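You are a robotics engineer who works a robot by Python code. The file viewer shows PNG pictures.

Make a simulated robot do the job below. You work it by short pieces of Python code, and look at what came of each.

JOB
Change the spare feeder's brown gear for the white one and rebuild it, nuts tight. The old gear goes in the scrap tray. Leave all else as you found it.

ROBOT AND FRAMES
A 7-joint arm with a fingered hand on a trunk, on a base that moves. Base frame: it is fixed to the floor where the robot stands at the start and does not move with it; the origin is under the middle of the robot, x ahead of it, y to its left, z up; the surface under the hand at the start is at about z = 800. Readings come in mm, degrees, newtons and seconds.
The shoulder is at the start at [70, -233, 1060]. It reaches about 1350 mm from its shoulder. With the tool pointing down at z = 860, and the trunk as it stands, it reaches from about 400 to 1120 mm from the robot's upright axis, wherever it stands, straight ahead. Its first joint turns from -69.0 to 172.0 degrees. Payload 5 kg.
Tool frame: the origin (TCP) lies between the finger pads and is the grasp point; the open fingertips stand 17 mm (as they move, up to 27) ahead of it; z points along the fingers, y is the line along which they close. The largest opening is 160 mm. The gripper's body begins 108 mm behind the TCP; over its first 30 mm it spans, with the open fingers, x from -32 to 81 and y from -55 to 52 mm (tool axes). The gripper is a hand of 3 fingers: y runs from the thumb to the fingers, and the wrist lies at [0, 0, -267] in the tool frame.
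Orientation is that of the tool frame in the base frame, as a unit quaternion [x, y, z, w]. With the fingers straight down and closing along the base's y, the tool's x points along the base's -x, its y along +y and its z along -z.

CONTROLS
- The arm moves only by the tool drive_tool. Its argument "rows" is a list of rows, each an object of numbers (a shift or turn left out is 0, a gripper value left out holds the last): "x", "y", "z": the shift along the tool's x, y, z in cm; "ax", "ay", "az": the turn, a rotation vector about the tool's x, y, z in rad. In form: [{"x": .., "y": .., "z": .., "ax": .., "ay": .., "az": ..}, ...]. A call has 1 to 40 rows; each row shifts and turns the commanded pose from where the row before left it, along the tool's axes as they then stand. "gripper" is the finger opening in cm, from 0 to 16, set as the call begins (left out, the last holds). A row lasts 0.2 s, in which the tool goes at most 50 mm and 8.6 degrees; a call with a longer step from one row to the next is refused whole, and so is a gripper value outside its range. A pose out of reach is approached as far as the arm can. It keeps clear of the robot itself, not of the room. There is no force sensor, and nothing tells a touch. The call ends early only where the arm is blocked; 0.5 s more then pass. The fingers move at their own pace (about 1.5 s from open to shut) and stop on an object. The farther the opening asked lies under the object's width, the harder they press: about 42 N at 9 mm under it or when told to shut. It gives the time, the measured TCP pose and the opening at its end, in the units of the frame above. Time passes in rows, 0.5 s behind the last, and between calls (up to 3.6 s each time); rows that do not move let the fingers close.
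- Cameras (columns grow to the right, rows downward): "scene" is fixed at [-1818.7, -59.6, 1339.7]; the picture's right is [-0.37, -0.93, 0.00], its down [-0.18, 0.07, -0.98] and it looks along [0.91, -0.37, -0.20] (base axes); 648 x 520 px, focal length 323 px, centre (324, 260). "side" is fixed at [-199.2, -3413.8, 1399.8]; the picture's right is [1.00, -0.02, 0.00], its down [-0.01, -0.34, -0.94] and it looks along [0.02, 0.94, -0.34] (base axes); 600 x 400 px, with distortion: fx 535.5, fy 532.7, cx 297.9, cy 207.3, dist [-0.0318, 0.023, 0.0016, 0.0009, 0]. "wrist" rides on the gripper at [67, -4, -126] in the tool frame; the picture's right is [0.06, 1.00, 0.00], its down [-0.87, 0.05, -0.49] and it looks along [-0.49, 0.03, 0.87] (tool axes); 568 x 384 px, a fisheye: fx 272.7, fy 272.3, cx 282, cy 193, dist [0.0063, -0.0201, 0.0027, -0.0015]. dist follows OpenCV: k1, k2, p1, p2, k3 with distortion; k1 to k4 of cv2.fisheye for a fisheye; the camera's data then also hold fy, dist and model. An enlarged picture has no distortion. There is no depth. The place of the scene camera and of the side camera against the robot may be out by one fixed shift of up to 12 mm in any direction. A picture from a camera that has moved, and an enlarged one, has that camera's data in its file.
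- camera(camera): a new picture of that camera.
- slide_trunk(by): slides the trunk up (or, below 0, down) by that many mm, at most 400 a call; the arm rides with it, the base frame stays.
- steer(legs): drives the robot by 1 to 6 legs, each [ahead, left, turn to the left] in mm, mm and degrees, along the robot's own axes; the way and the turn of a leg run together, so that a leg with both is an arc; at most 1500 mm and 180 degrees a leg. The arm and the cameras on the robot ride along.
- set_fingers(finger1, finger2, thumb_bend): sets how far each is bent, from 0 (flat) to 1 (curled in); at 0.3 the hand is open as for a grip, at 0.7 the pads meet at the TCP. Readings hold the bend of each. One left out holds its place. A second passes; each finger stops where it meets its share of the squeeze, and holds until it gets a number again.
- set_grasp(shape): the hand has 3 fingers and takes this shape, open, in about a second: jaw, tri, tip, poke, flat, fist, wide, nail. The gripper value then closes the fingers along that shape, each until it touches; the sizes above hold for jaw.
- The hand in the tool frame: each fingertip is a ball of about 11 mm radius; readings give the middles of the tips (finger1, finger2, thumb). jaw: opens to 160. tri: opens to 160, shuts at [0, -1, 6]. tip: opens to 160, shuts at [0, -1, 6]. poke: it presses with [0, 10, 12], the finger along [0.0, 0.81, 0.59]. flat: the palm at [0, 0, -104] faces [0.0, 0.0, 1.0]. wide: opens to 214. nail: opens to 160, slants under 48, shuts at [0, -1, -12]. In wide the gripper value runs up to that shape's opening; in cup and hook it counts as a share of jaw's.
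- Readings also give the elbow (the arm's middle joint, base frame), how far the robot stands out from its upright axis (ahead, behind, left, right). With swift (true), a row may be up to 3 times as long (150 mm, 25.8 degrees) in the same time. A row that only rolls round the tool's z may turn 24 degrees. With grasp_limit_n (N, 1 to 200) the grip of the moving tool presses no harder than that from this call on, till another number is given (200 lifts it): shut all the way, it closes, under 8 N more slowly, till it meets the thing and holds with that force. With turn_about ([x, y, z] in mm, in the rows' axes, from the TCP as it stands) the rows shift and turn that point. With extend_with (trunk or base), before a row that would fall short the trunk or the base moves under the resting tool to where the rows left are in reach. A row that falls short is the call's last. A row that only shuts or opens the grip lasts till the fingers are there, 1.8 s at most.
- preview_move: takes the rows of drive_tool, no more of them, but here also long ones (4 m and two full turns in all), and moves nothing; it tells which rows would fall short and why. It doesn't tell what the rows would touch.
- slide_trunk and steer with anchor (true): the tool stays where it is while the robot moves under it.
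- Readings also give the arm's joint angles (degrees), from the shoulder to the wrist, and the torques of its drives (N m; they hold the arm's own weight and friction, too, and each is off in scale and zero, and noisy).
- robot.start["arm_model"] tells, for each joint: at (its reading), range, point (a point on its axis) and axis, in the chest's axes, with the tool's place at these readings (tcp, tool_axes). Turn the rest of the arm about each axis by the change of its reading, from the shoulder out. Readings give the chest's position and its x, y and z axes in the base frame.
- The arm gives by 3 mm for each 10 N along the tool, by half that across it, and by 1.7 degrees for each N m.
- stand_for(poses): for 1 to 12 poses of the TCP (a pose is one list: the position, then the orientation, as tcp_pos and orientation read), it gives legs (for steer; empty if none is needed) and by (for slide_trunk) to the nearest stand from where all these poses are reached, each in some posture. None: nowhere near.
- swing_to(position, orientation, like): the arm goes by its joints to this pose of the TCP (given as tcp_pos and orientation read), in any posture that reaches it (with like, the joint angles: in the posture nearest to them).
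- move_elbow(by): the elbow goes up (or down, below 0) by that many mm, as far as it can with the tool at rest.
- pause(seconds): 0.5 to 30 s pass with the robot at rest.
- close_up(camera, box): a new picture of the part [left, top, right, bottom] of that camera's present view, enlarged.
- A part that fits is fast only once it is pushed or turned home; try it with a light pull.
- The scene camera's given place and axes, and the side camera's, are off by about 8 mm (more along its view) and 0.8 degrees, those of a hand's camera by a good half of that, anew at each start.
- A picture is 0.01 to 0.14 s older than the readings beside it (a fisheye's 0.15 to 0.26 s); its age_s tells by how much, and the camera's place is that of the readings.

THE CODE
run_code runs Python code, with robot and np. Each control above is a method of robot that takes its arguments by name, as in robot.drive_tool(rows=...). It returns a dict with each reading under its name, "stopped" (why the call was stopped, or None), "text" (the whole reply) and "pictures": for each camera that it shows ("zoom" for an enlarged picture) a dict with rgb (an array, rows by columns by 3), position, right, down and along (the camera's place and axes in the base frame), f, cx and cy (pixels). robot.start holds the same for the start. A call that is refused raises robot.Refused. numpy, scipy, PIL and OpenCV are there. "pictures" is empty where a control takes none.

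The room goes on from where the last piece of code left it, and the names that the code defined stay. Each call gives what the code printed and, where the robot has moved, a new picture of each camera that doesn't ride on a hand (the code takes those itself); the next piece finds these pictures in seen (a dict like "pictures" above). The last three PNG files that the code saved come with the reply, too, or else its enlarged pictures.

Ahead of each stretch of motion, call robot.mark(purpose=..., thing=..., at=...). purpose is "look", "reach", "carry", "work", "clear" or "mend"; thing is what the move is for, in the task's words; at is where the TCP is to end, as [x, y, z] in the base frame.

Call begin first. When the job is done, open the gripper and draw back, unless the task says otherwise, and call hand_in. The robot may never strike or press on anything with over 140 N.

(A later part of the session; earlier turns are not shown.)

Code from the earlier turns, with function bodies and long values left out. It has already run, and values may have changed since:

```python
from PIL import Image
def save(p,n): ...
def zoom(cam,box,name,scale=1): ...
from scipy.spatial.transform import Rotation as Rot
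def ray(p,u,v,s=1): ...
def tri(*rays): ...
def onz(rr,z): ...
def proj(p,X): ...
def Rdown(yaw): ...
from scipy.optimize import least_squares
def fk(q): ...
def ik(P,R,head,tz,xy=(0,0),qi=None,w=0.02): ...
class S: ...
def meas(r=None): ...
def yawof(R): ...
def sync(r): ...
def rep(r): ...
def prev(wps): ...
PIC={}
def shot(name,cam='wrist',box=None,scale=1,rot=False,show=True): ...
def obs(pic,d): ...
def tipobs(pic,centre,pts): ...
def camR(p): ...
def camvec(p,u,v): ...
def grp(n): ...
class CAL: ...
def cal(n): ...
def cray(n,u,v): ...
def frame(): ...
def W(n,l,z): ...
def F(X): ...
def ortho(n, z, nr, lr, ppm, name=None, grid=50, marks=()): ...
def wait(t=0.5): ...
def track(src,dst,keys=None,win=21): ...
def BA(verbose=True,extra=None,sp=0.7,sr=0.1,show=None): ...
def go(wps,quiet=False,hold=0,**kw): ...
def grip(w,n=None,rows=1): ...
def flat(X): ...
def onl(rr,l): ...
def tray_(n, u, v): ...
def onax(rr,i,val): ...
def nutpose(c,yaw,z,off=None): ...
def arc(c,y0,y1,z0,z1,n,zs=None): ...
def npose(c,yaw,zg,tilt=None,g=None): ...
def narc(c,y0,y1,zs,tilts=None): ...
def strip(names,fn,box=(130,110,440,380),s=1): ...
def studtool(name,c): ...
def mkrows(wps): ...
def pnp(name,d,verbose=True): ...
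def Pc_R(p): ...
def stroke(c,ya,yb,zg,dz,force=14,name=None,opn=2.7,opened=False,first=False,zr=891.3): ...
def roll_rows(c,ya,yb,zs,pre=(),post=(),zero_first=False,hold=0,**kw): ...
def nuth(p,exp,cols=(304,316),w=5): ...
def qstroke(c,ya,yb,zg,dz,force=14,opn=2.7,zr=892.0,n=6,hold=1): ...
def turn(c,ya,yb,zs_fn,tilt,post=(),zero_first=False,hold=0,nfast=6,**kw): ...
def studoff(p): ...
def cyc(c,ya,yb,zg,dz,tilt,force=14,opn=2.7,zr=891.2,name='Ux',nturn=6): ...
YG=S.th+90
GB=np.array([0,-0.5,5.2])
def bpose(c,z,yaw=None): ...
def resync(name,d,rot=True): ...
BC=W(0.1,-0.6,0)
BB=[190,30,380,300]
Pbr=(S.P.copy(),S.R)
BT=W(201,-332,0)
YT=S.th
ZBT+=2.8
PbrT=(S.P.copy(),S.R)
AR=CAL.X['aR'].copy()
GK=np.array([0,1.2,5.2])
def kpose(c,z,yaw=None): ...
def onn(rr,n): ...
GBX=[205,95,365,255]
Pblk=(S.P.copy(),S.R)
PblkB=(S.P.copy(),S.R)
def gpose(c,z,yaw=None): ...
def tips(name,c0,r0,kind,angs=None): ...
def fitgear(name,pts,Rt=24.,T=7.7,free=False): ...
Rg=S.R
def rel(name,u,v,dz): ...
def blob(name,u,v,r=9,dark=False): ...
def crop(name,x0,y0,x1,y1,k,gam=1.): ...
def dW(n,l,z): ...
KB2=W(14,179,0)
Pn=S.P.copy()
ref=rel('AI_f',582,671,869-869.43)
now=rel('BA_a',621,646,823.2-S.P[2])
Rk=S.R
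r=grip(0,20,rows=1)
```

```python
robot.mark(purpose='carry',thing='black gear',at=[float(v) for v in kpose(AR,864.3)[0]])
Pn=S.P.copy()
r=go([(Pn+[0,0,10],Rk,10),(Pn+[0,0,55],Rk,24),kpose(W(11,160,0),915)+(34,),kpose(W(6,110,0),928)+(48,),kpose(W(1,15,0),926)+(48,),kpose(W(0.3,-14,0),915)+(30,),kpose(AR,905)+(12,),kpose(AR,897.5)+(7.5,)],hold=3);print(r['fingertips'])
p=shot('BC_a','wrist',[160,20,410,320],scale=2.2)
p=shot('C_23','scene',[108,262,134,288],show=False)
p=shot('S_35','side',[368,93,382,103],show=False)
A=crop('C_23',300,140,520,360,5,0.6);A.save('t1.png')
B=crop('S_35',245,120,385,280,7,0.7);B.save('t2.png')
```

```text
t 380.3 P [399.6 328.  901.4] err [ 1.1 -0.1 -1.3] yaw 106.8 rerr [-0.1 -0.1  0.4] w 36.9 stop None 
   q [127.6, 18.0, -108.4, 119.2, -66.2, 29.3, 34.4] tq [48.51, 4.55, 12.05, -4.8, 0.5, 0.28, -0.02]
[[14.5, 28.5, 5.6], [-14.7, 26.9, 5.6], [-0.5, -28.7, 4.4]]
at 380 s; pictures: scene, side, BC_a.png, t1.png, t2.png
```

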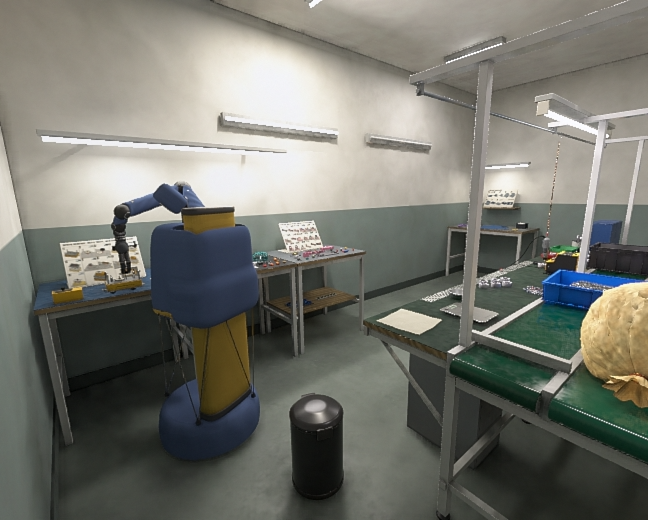

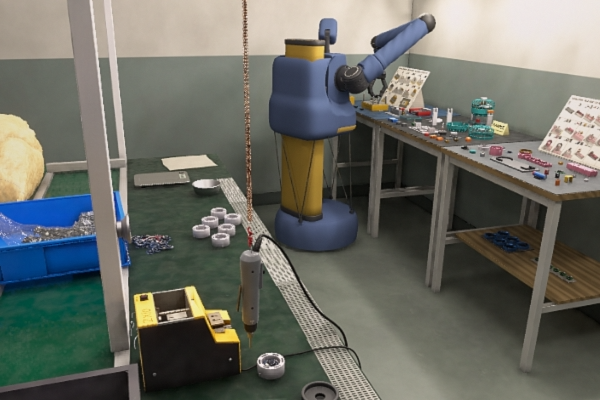

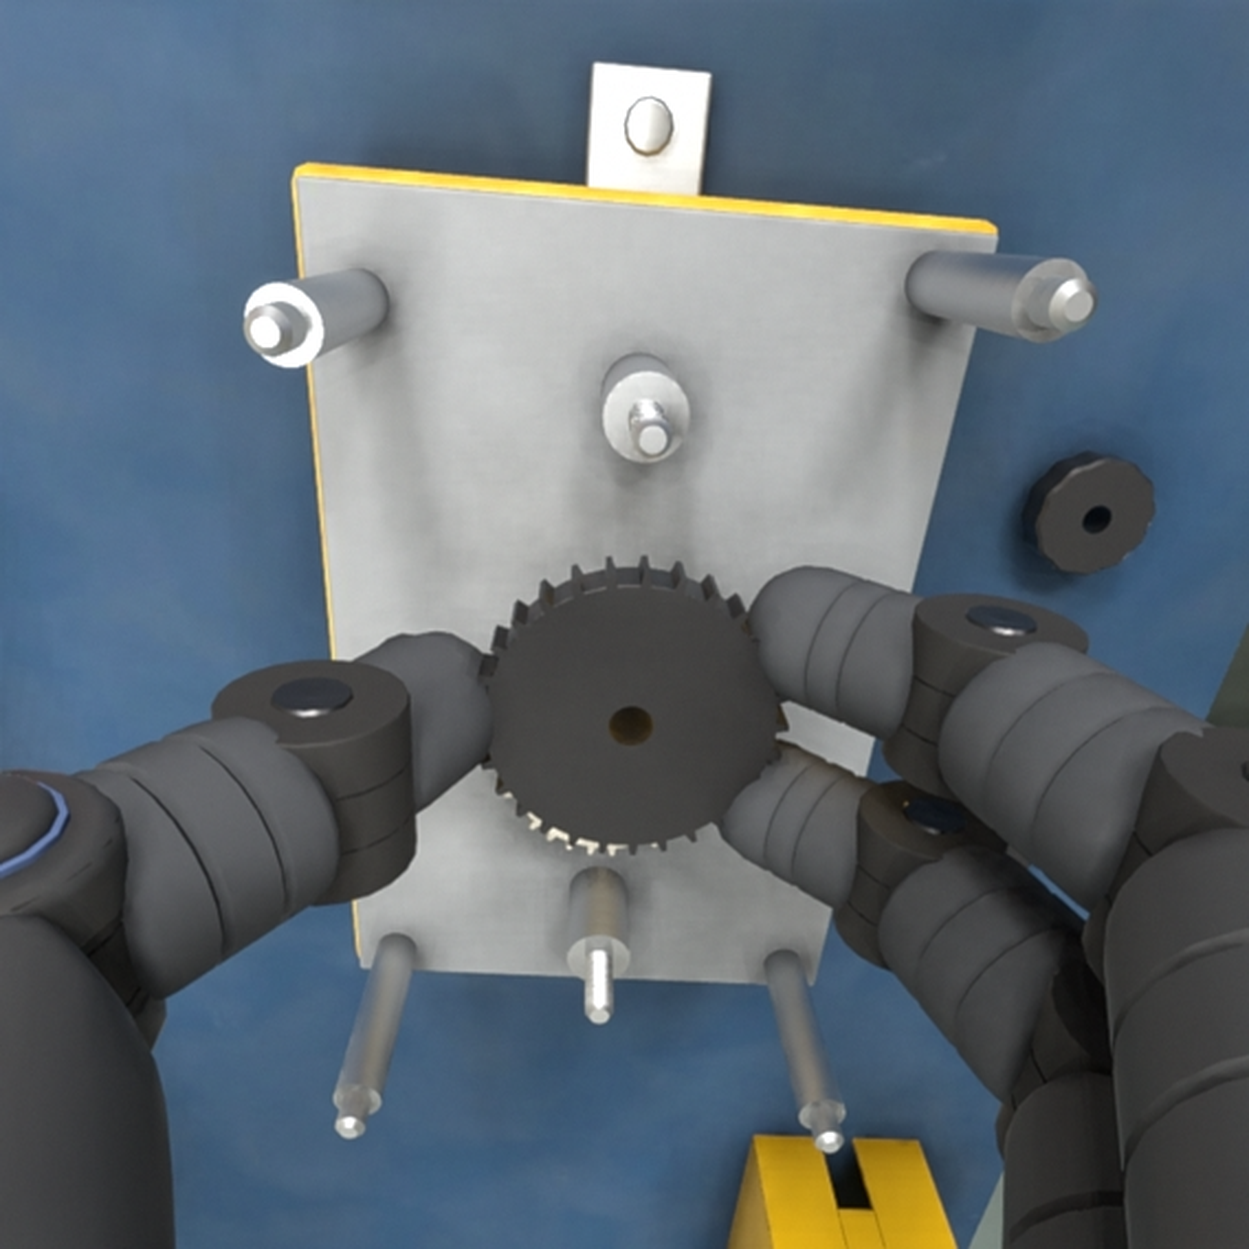

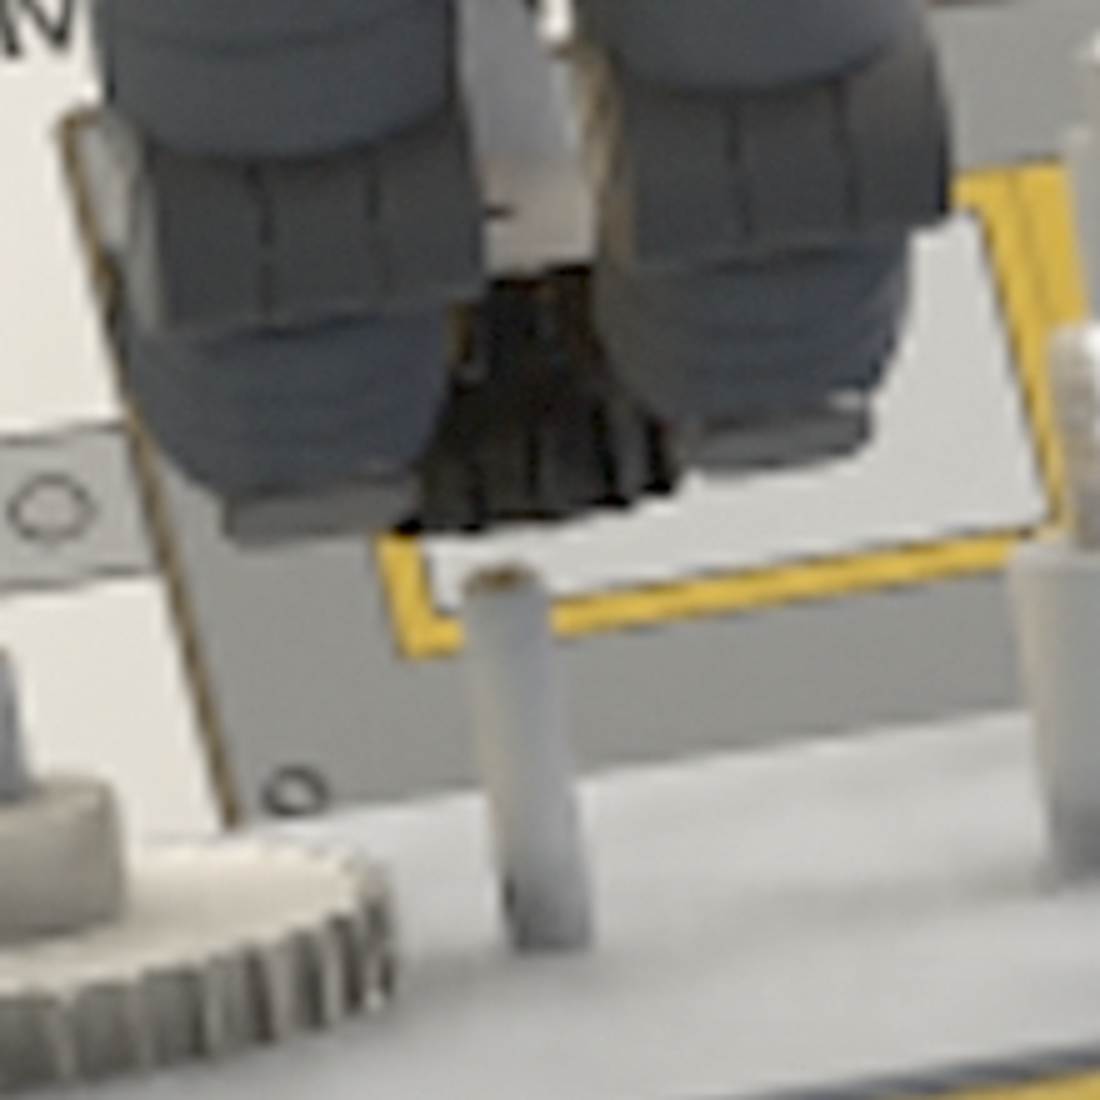

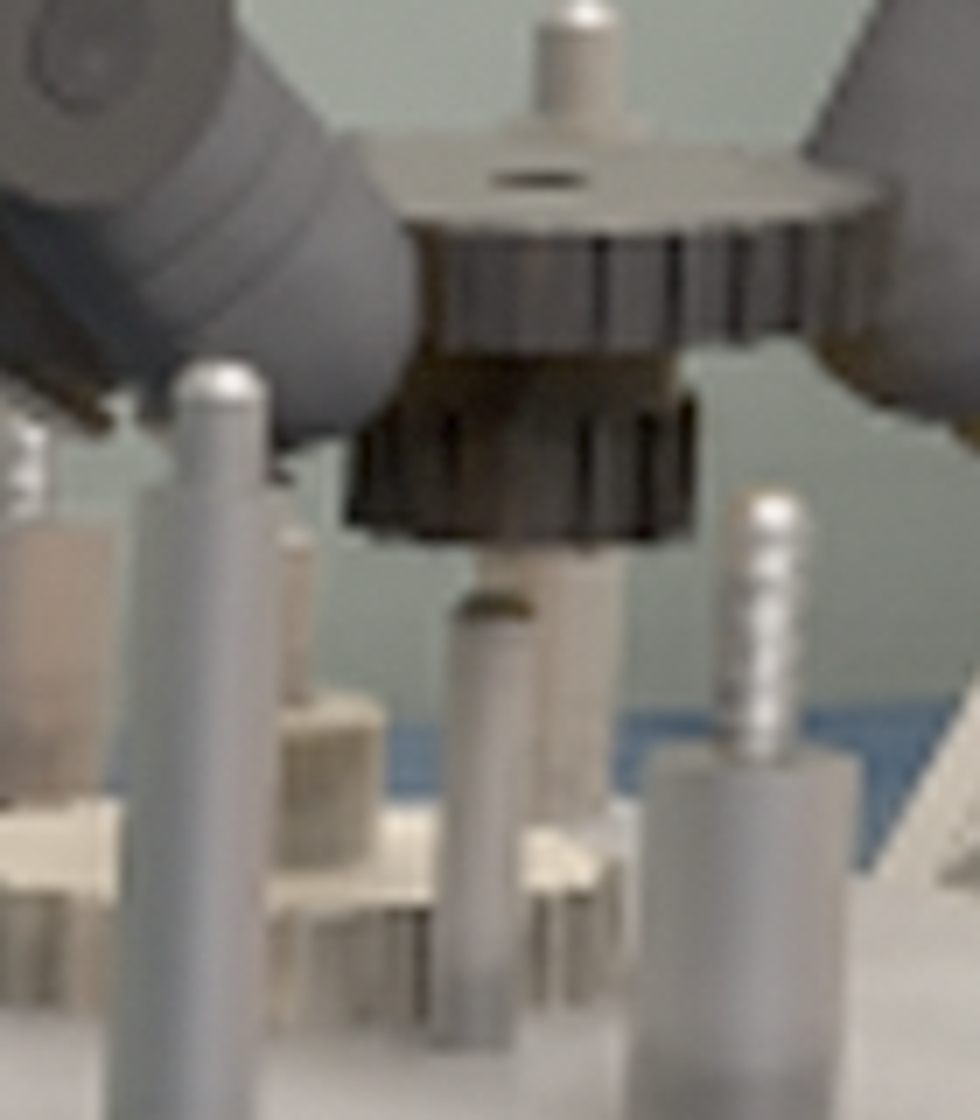

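```python
Pv,Rv=pnp('BC_a',dict(sR=(652,440),sL=(599,1014),pBL=(349,1128),pFL=(829,1141),pBR=(265,332),pFR=(1077,304)))
print(F(AR))
for zt in (901.5,902.5,903.5): print(F(onz(cray('BC_a',630.5,725.5),zt)).round(2))
Pi,Ri=pnp('AI_f',dict(sR=(651,214),aR=(589,715),aL=(557,1073)))
print('ref',F(onz(cray('AI_f',582,671),869)).round(2),Pi)
```

```text
pnp true-cmd [0.95 0.29 0.36] rot vs cmd [-0.01  0.14  0.33] res [1.8 1.7 0.9 0.5 0.1 1.2]
[  0.11 -17.97 875.94]
[  0.54 -18.   901.5 ]
[  0.63 -18.54 902.5 ]
[  0.71 -19.08 903.5 ]
pnp true-cmd [ 0.2   0.59 -1.06] rot vs cmd [ 0.02  0.04 -0.2 ] res [0.3 0.7 0.6]
ref [  0.38 -17.75 869.  ] [398.73 328.68 868.37]
at 380 s; pictures: none, as the robot has not moved
```

```python
P1=S.P+dW(-0.9,0.65,-2.5)
r=go([(P1,Rk,5),(P1+[0,0,-8],Rk,2.7)],hold=1)
p=shot('BD_a','wrist',GBX,scale=1.5)
p=shot('S_36','side',[368,93,382,103],show=False)
B=crop('S_36',245,120,385,280,7,0.7);B.save('t2.png')
```

```text
t 381.4 P [399.3 328.3 891.2] err [ 1.8 -0.1 -1. ] yaw 106.8 rerr [-0.1 -0.1  0.4] w 36.9 stop None 
   q [126.8, 17.8, -108.6, 119.5, -65.9, 28.2, 34.8] tq [50.3, 5.53, 13.17, -3.62, 0.21, 0.2, -0.01]
at 381 s; pictures: scene, side, BD_a.png, t2.png
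```

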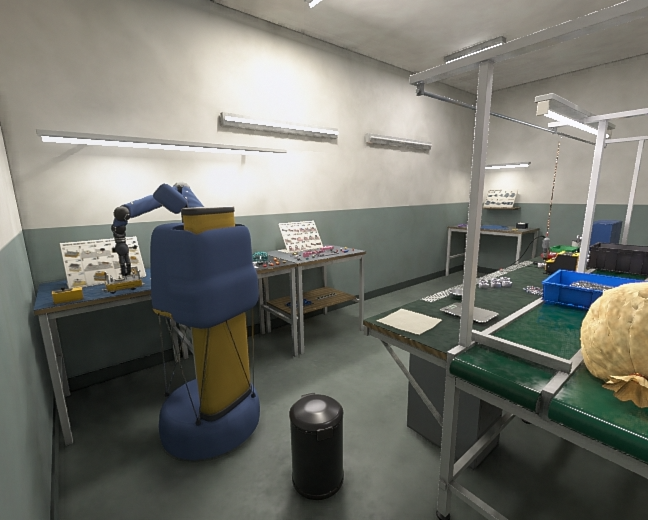

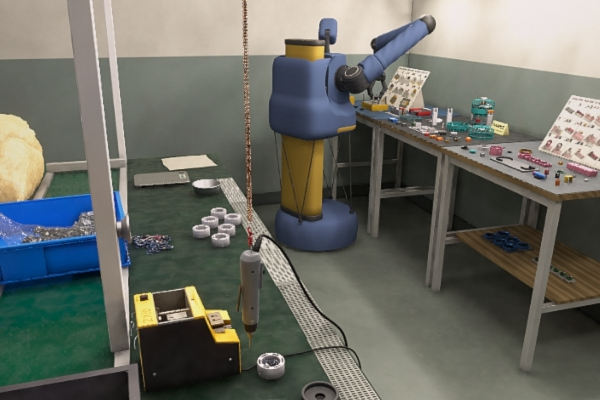

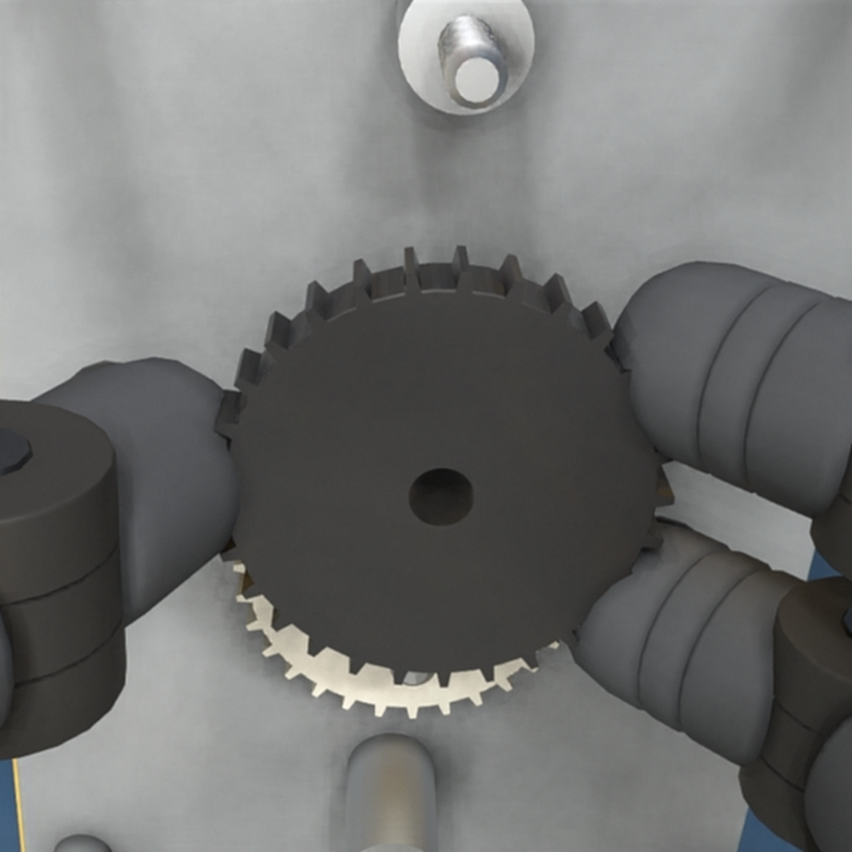

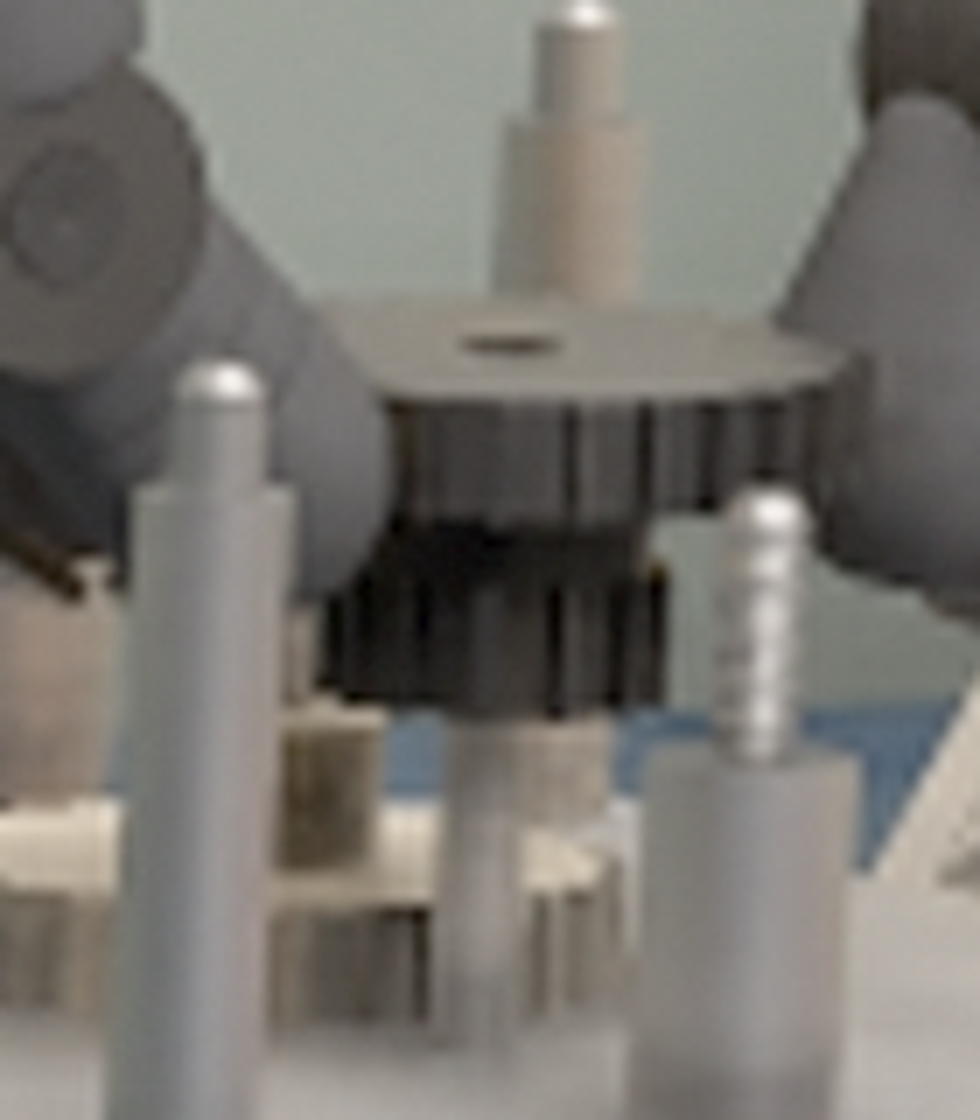

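```python
P1=S.P+dW(-0.2,0,0)
r=go([(P1+[0,0,-14],Rk,5),(P1+[0,0,-23.0],Rk,3)],hold=1)
p=shot('BE_a','wrist',GBX,scale=2)
p=shot('S_37','side',[368,93,382,103],show=False)
B=crop('S_37',245,120,385,300,6,0.7);B.save('t2.png')
```

```text
t 383.3 P [397.5 328.2 869. ] err [ 0.2 -0.1 -0.2] yaw 106.8 rerr [-0.1 -0.1  0.4] w 36.9 stop None 
   q [125.4, 17.4, -109.8, 120.1, -64.9, 26.1, 35.3] tq [48.22, 4.06, 12.09, -3.15, 0.04, 0.39, -0.03]
at 383 s; pictures: scene, side, BE_a.png, t2.png
```

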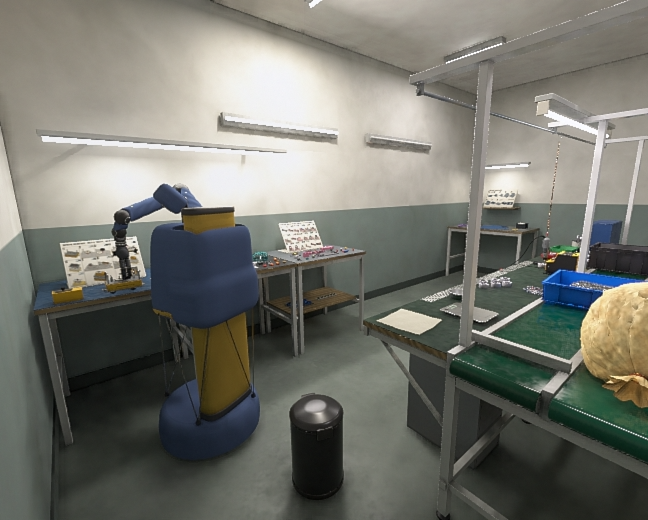

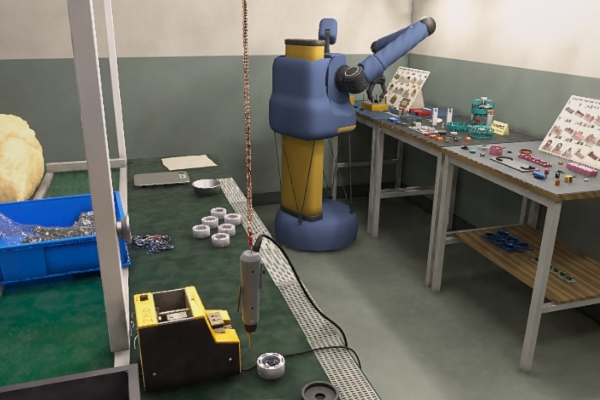

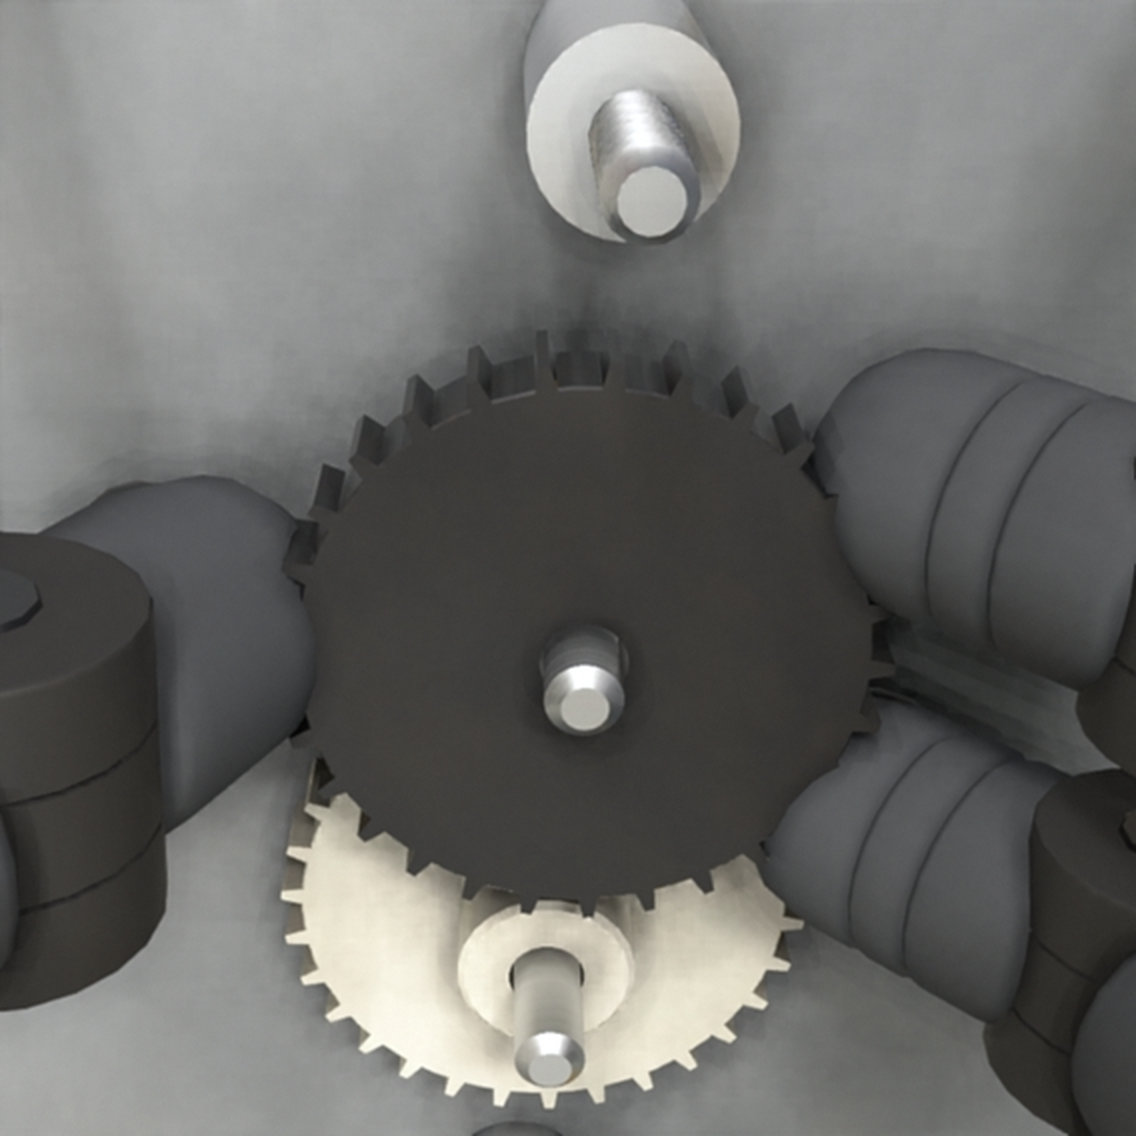

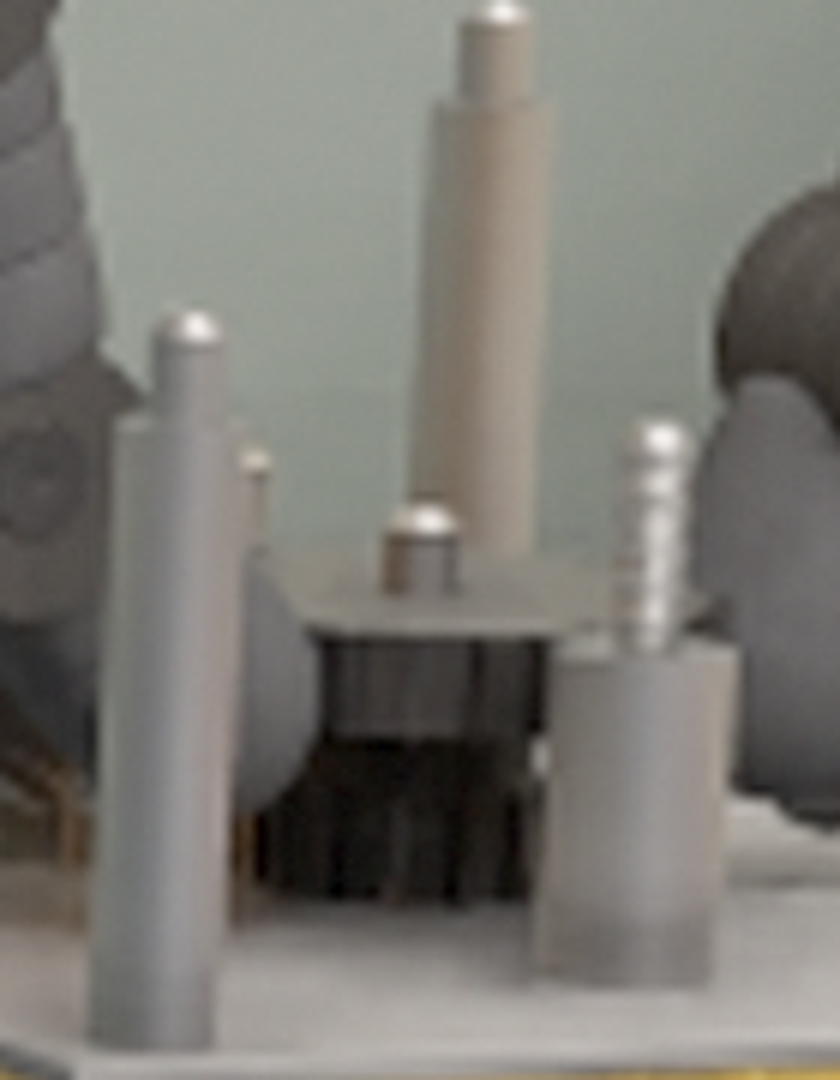

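```python
print(GB,ZBT,YT,F(BT),F(PbrT[0]),F(Pbr[0]),F(BC))
robot.mark(purpose='clear',thing='black gear',at=[float(v) for v in S.P+[0,0,55]])
r=grip(4.9,20,rows=1)
Pn=S.P.copy()
r=go([(Pn+[0,0,15],Rk,15),(Pn+[0,0,55],Rk,22)],quiet=True)
robot.mark(purpose='reach',thing='bridge',at=[float(v) for v in bpose(BT,ZBT,YT)[0]])
r=go([bpose(W(20,-55,0),935,YG-12)+(40,8.4),bpose(W(110,-210,0),935,YG-50)+(45,8.4),bpose(W(190,-320,0),900,YT+8)+(40,8.4),bpose(BT,ZBT+40,YT)+(25,8.4),bpose(BT,ZBT+26,YT)+(14,)],hold=3)
p=shot('BF_a','wrist',BB,scale=2)
p=shot('S_38','side',[405,98,435,120],scale=1.5)
p=shot('C_24','scene',[108,270,134,296],scale=1.5)
```

```text
[ 0.  -0.5  5.2] 837.9999999999999 16.45840946271574 [ 201. -332.    0.] [ 201.02 -331.73  843.2 ] [ -0.22  -0.56 884.48] [ 0.1 -0.6  0. ]
t 384.3 P [397.8 328.4 868.9] err [ 0.5  0.1 -0.3] yaw 106.8 rerr [-0.1 -0.1  0.4] w 49.2 stop None 
   q [125.4, 17.4, -109.8, 120.0, -64.9, 26.1, 35.3] tq [50.03, 4.2, 13.33, -2.68, 0.32, 0.1, 0.0]
   tips [[14.8, 34.7, 6.6], [-14.7, 34.3, 6.0], [0.3, -35.4, 5.3]] [0.58, 0.58, 0.58]
t 389.0 P [682.2  85.1 868. ] err [ 3.4  1.3 -1.3] yaw 16.7 rerr [0.1 0.1 0.2] w 49.4 stop None 
   q [132.7, 51.8, -124.9, 120.6, -75.6, 21.5, 86.9] tq [41.67, -8.68, 15.26, -2.34, 0.65, 0.02, 0.02]
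at 389 s; pictures: scene, side, BF_a.png, S_38.png, C_24.png
```

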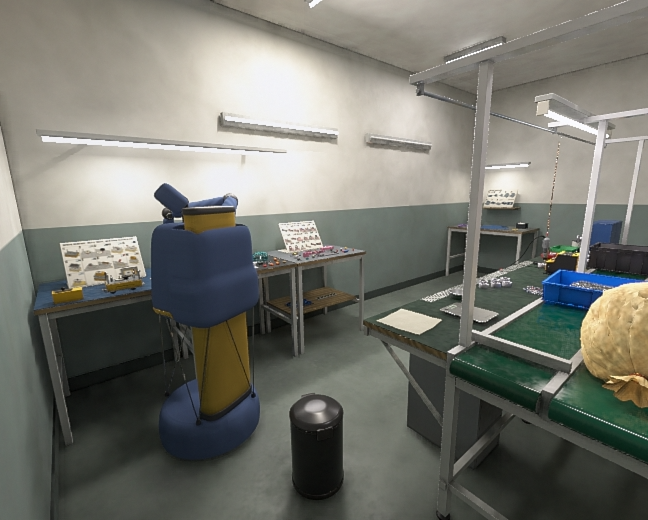

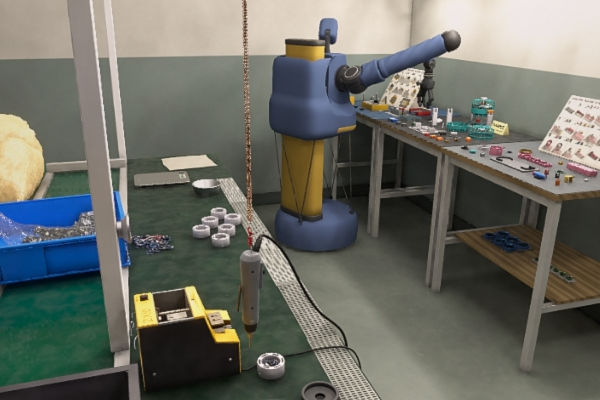

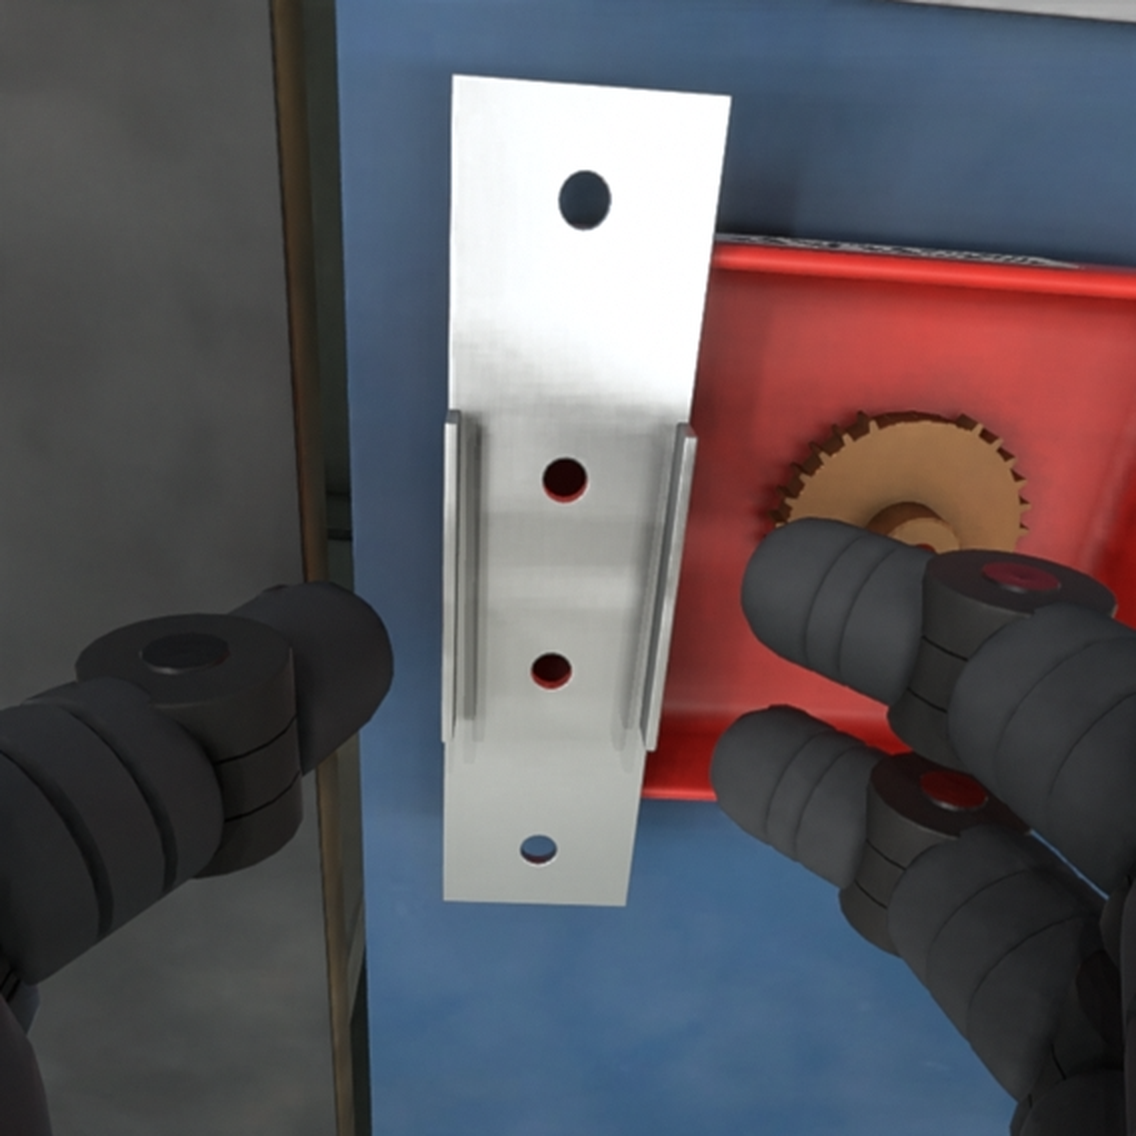

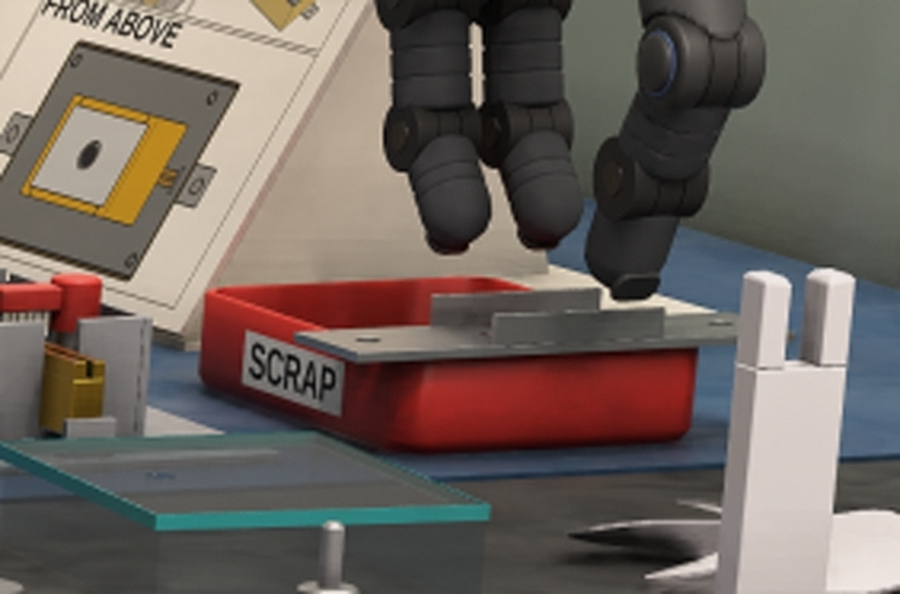

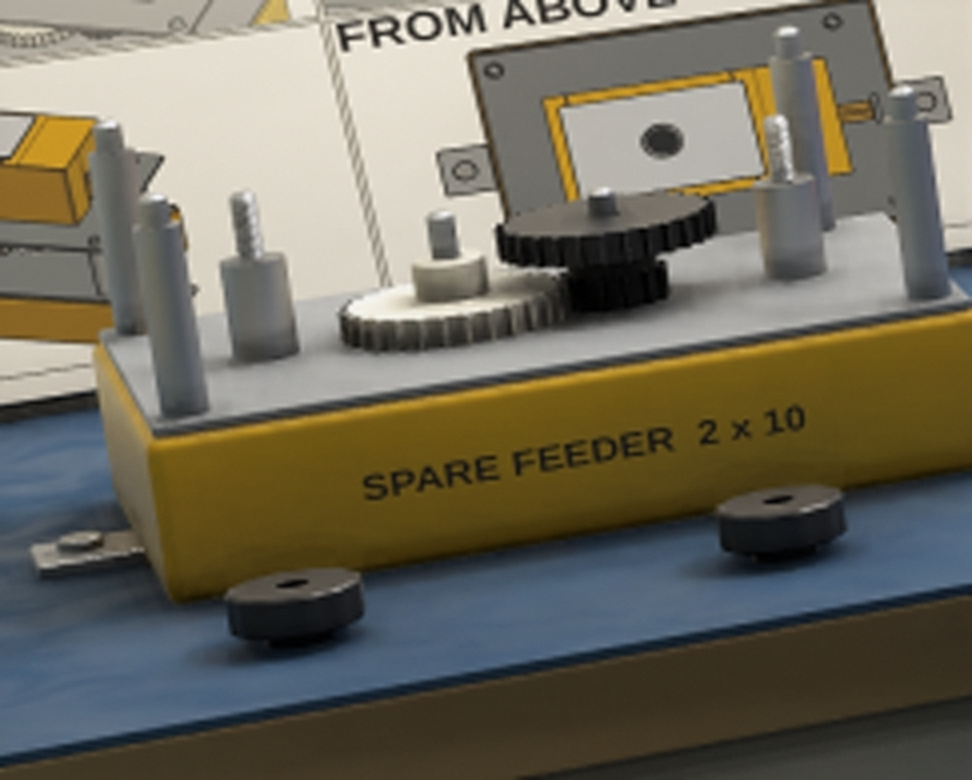

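```python
HL=[-58.1,-18.0,16.9,56.9]
def fitbridge(name,holes,corners=None,full=False):
    # bridge frame: u along holes (first hole -> last), in a level frame at the TCP with the tool's commanded heading
    R=PIC[name]['cmd'][1];yw=yawof(R);Rl=Rot.from_euler('z',yw-90,degrees=True)
    pts=list(holes)+list(corners or [])
    M=[(0,l+0.6,0) for l in HL]+([(CW,-CL,0),(-CW,-CL,0),(-CW,CL,0),(CW,CL,0)] if corners else [])
    M=np.array(M,float);rays=[tray_(name,*q) for q in pts]
    o=Rl.inv().apply(R.apply(rays[0][0]));D=np.array([Rl.inv().apply(R.apply(r[1])) for r in rays]);D/=np.linalg.norm(D,axis=1)[:,None]
    def f(x):
        Rb=Rot.from_euler('xyz',[x[4],x[5],x[3]] if full else [0,0,x[3]],degrees=True)
        X=Rb.apply(M)+x[:3]-o;X/=np.linalg.norm(X,axis=1)[:,None];return ((X-D)*1500).ravel()
    r=least_squares(f,np.zeros(6 if full else 4));return r.x.round(2),np.linalg.norm(r.fun.reshape(-1,3),axis=1).round(1),Rl
CW,CL=18,72
hA=[(593,229),(569,545),(552,753),(538,942)];cA=[(440,84),(764,109),(635,1002),(432,997)]
hB=[(584.5,199),(565,479.5),(551,670.5),(538.5,849.5)];cB=[(453,74),(731,96),(626,906),(444,900)]
for n_,h_,c_ in (('AB_f',hA,cA),('BF_a',hB,cB)):
    x,res,Rl=fitbridge(n_,h_);print(n_,x,res,PIC[n_]['cmd'][0][2])
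    R=PIC[n_]['cmd'][1]
    print('  corners',[ (Rl.inv().apply(rel(n_,*q,x[2]))-x[:3]).round(1)[:2] for q in c_])
im=Image.fromarray(np.asarray(PIC['AB_f']['rgb']).astype('uint8'));im=im.resize((im.width*2,im.height*2),Image.LANCZOS);im.save('t.png')
```

```text
AB_f [ 0.16 -0.73 -9.87 -0.02] [0.3 0.9 0.8 0.3] 884.4793418070398
  corners [array([ 18.5, -71.1]), array([-18.6, -71.2]), array([-19. ,  71.7]), array([18.8, 71.8])]
BF_a [ -0.08  -2.93 -33.69   0.09] [0.2 0.7 0.9 0.4] 869.261126729607
  corners [array([ 18.7, -71.1]), array([-18.6, -71.1]), array([-19. ,  71.5]), array([18.5, 71.4])]
at 389 s; pictures: t.png
```

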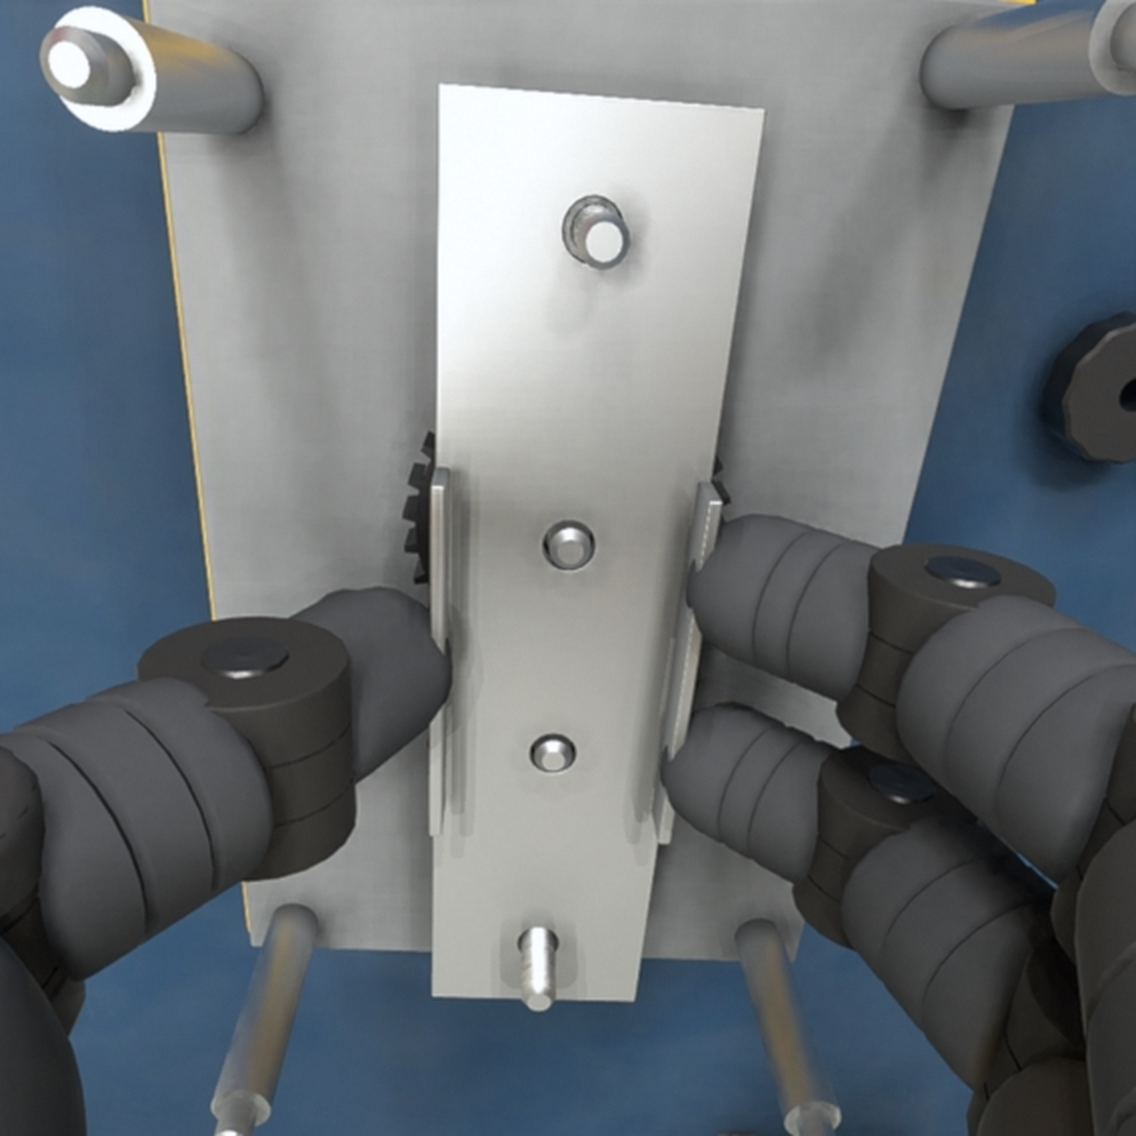

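```python
Rt_=S.R;P0=S.P.copy()
r=go([(P0+dW(-2.1,0.25,-15),Rt_,15),(P0+dW(-2.1,0.25,-24.4),Rt_,5)],quiet=True)
r=grip(0,25,rows=1)
p=shot('BG_a','wrist',BB,scale=2)
```

```text
t 391.9 P [680.1  85.1 845. ] err [3.4 1.6 0.1] yaw 16.7 rerr [0.1 0.1 0.2] w 34.5 stop None 
   q [130.6, 52.0, -125.0, 121.1, -74.4, 19.3, 87.6] tq [42.27, -9.9, 15.14, -1.62, 0.38, 0.01, 0.07]
   tips [[14.8, 27.8, 6.2], [-14.6, 26.8, 6.2], [0.0, -26.9, 3.9]] [0.62, 0.62, 0.62]
at 392 s; pictures: scene, side, BG_a.png
```

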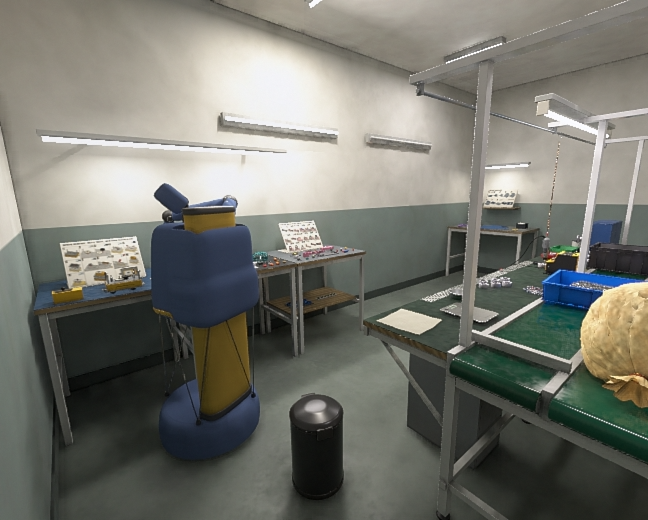

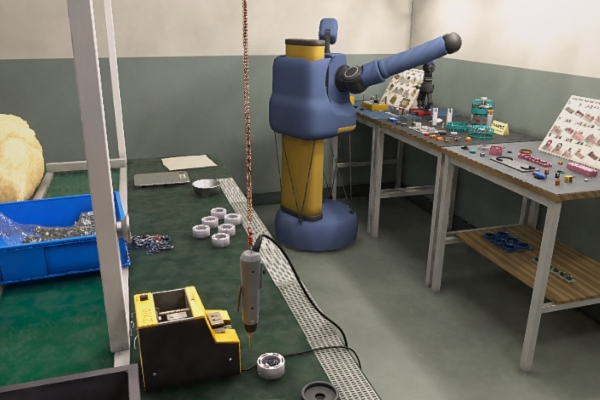

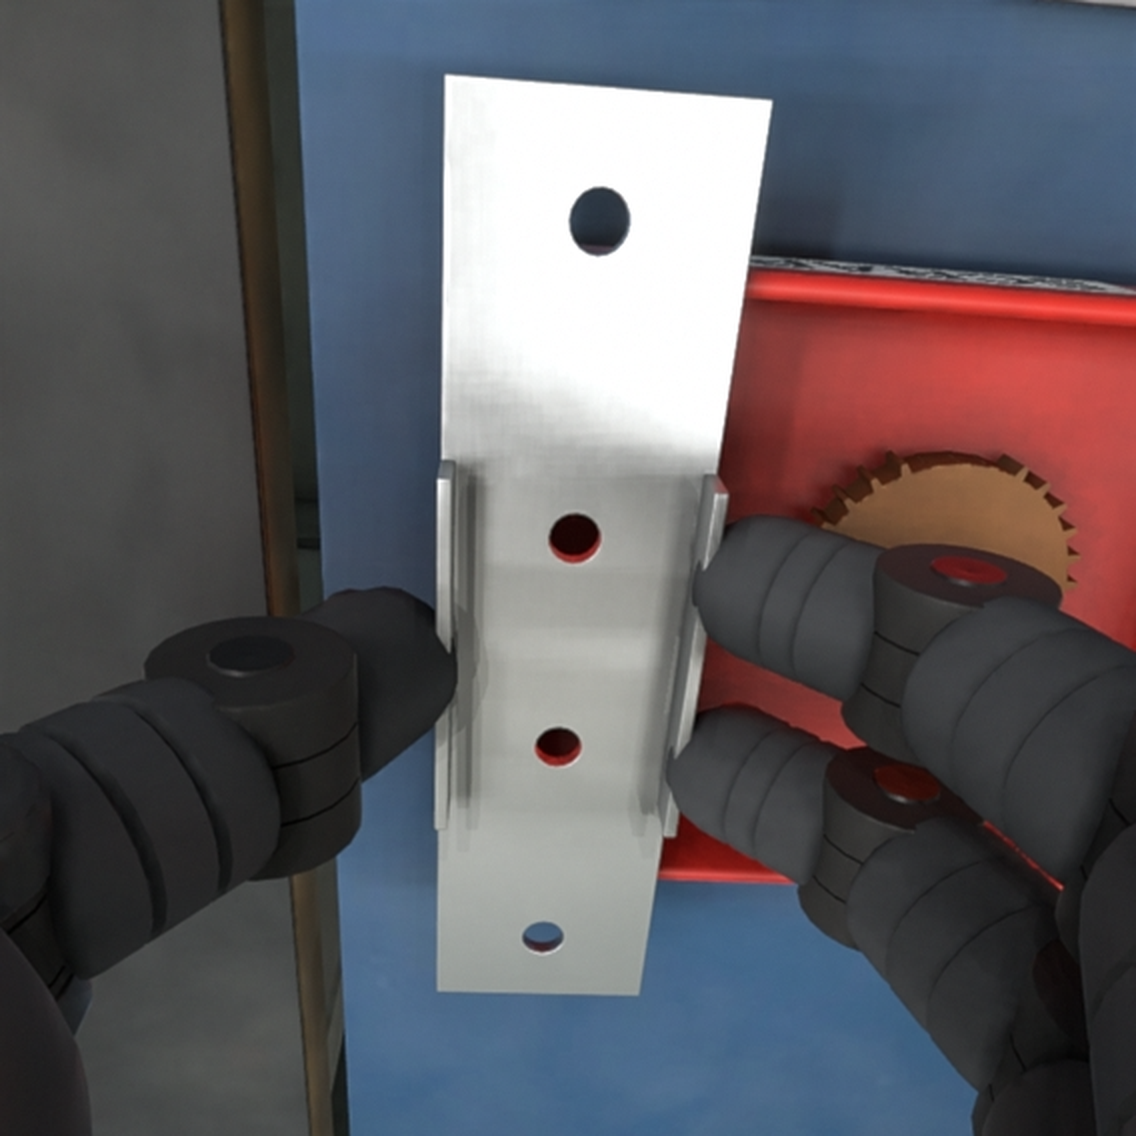

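```python
robot.mark(purpose='carry',thing='bridge',at=[float(v) for v in bpose(BC,879.3)[0]])
Pn=S.P.copy()
r=go([(Pn+[0,0,10],Rt_,10),(Pn+[0,0,30],Rt_,20),bpose(W(188,-320,0),905,YT+8)+(36,8.4),bpose(W(110,-210,0),932,YG-50)+(40,8.4),bpose(W(16,-40,0),932,YG-8)+(40,8.4),bpose(W(2,-6,0),924,YG)+(36,8.4),bpose(BC,910)+(15,),bpose(BC,899.5)+(6,)],hold=3);print(r['fingertips'])
p=shot('BH_a','wrist',BB,scale=2)
p=shot('BH_b','wrist',[160,20,410,320],scale=2.2)
p=shot('S_39','side',[368,93,382,103],scale=2)
```

```text
t 397.1 P [392.2 344.1 903.2] err [ 0.2 -0.2 -1.6] yaw 107.0 rerr [0.  0.1 0.5] w 34.2 stop None 
   q [129.8, 15.7, -111.3, 117.6, -62.2, 30.8, 34.9] tq [48.24, 4.95, 12.61, -3.1, 0.58, 0.05, 0.28]
[[14.8, 27.3, 5.9], [-14.6, 26.8, 6.2], [0.0, -26.9, 3.9]]
at 397 s; pictures: scene, side, BH_a.png, BH_b.png, S_39.png
```

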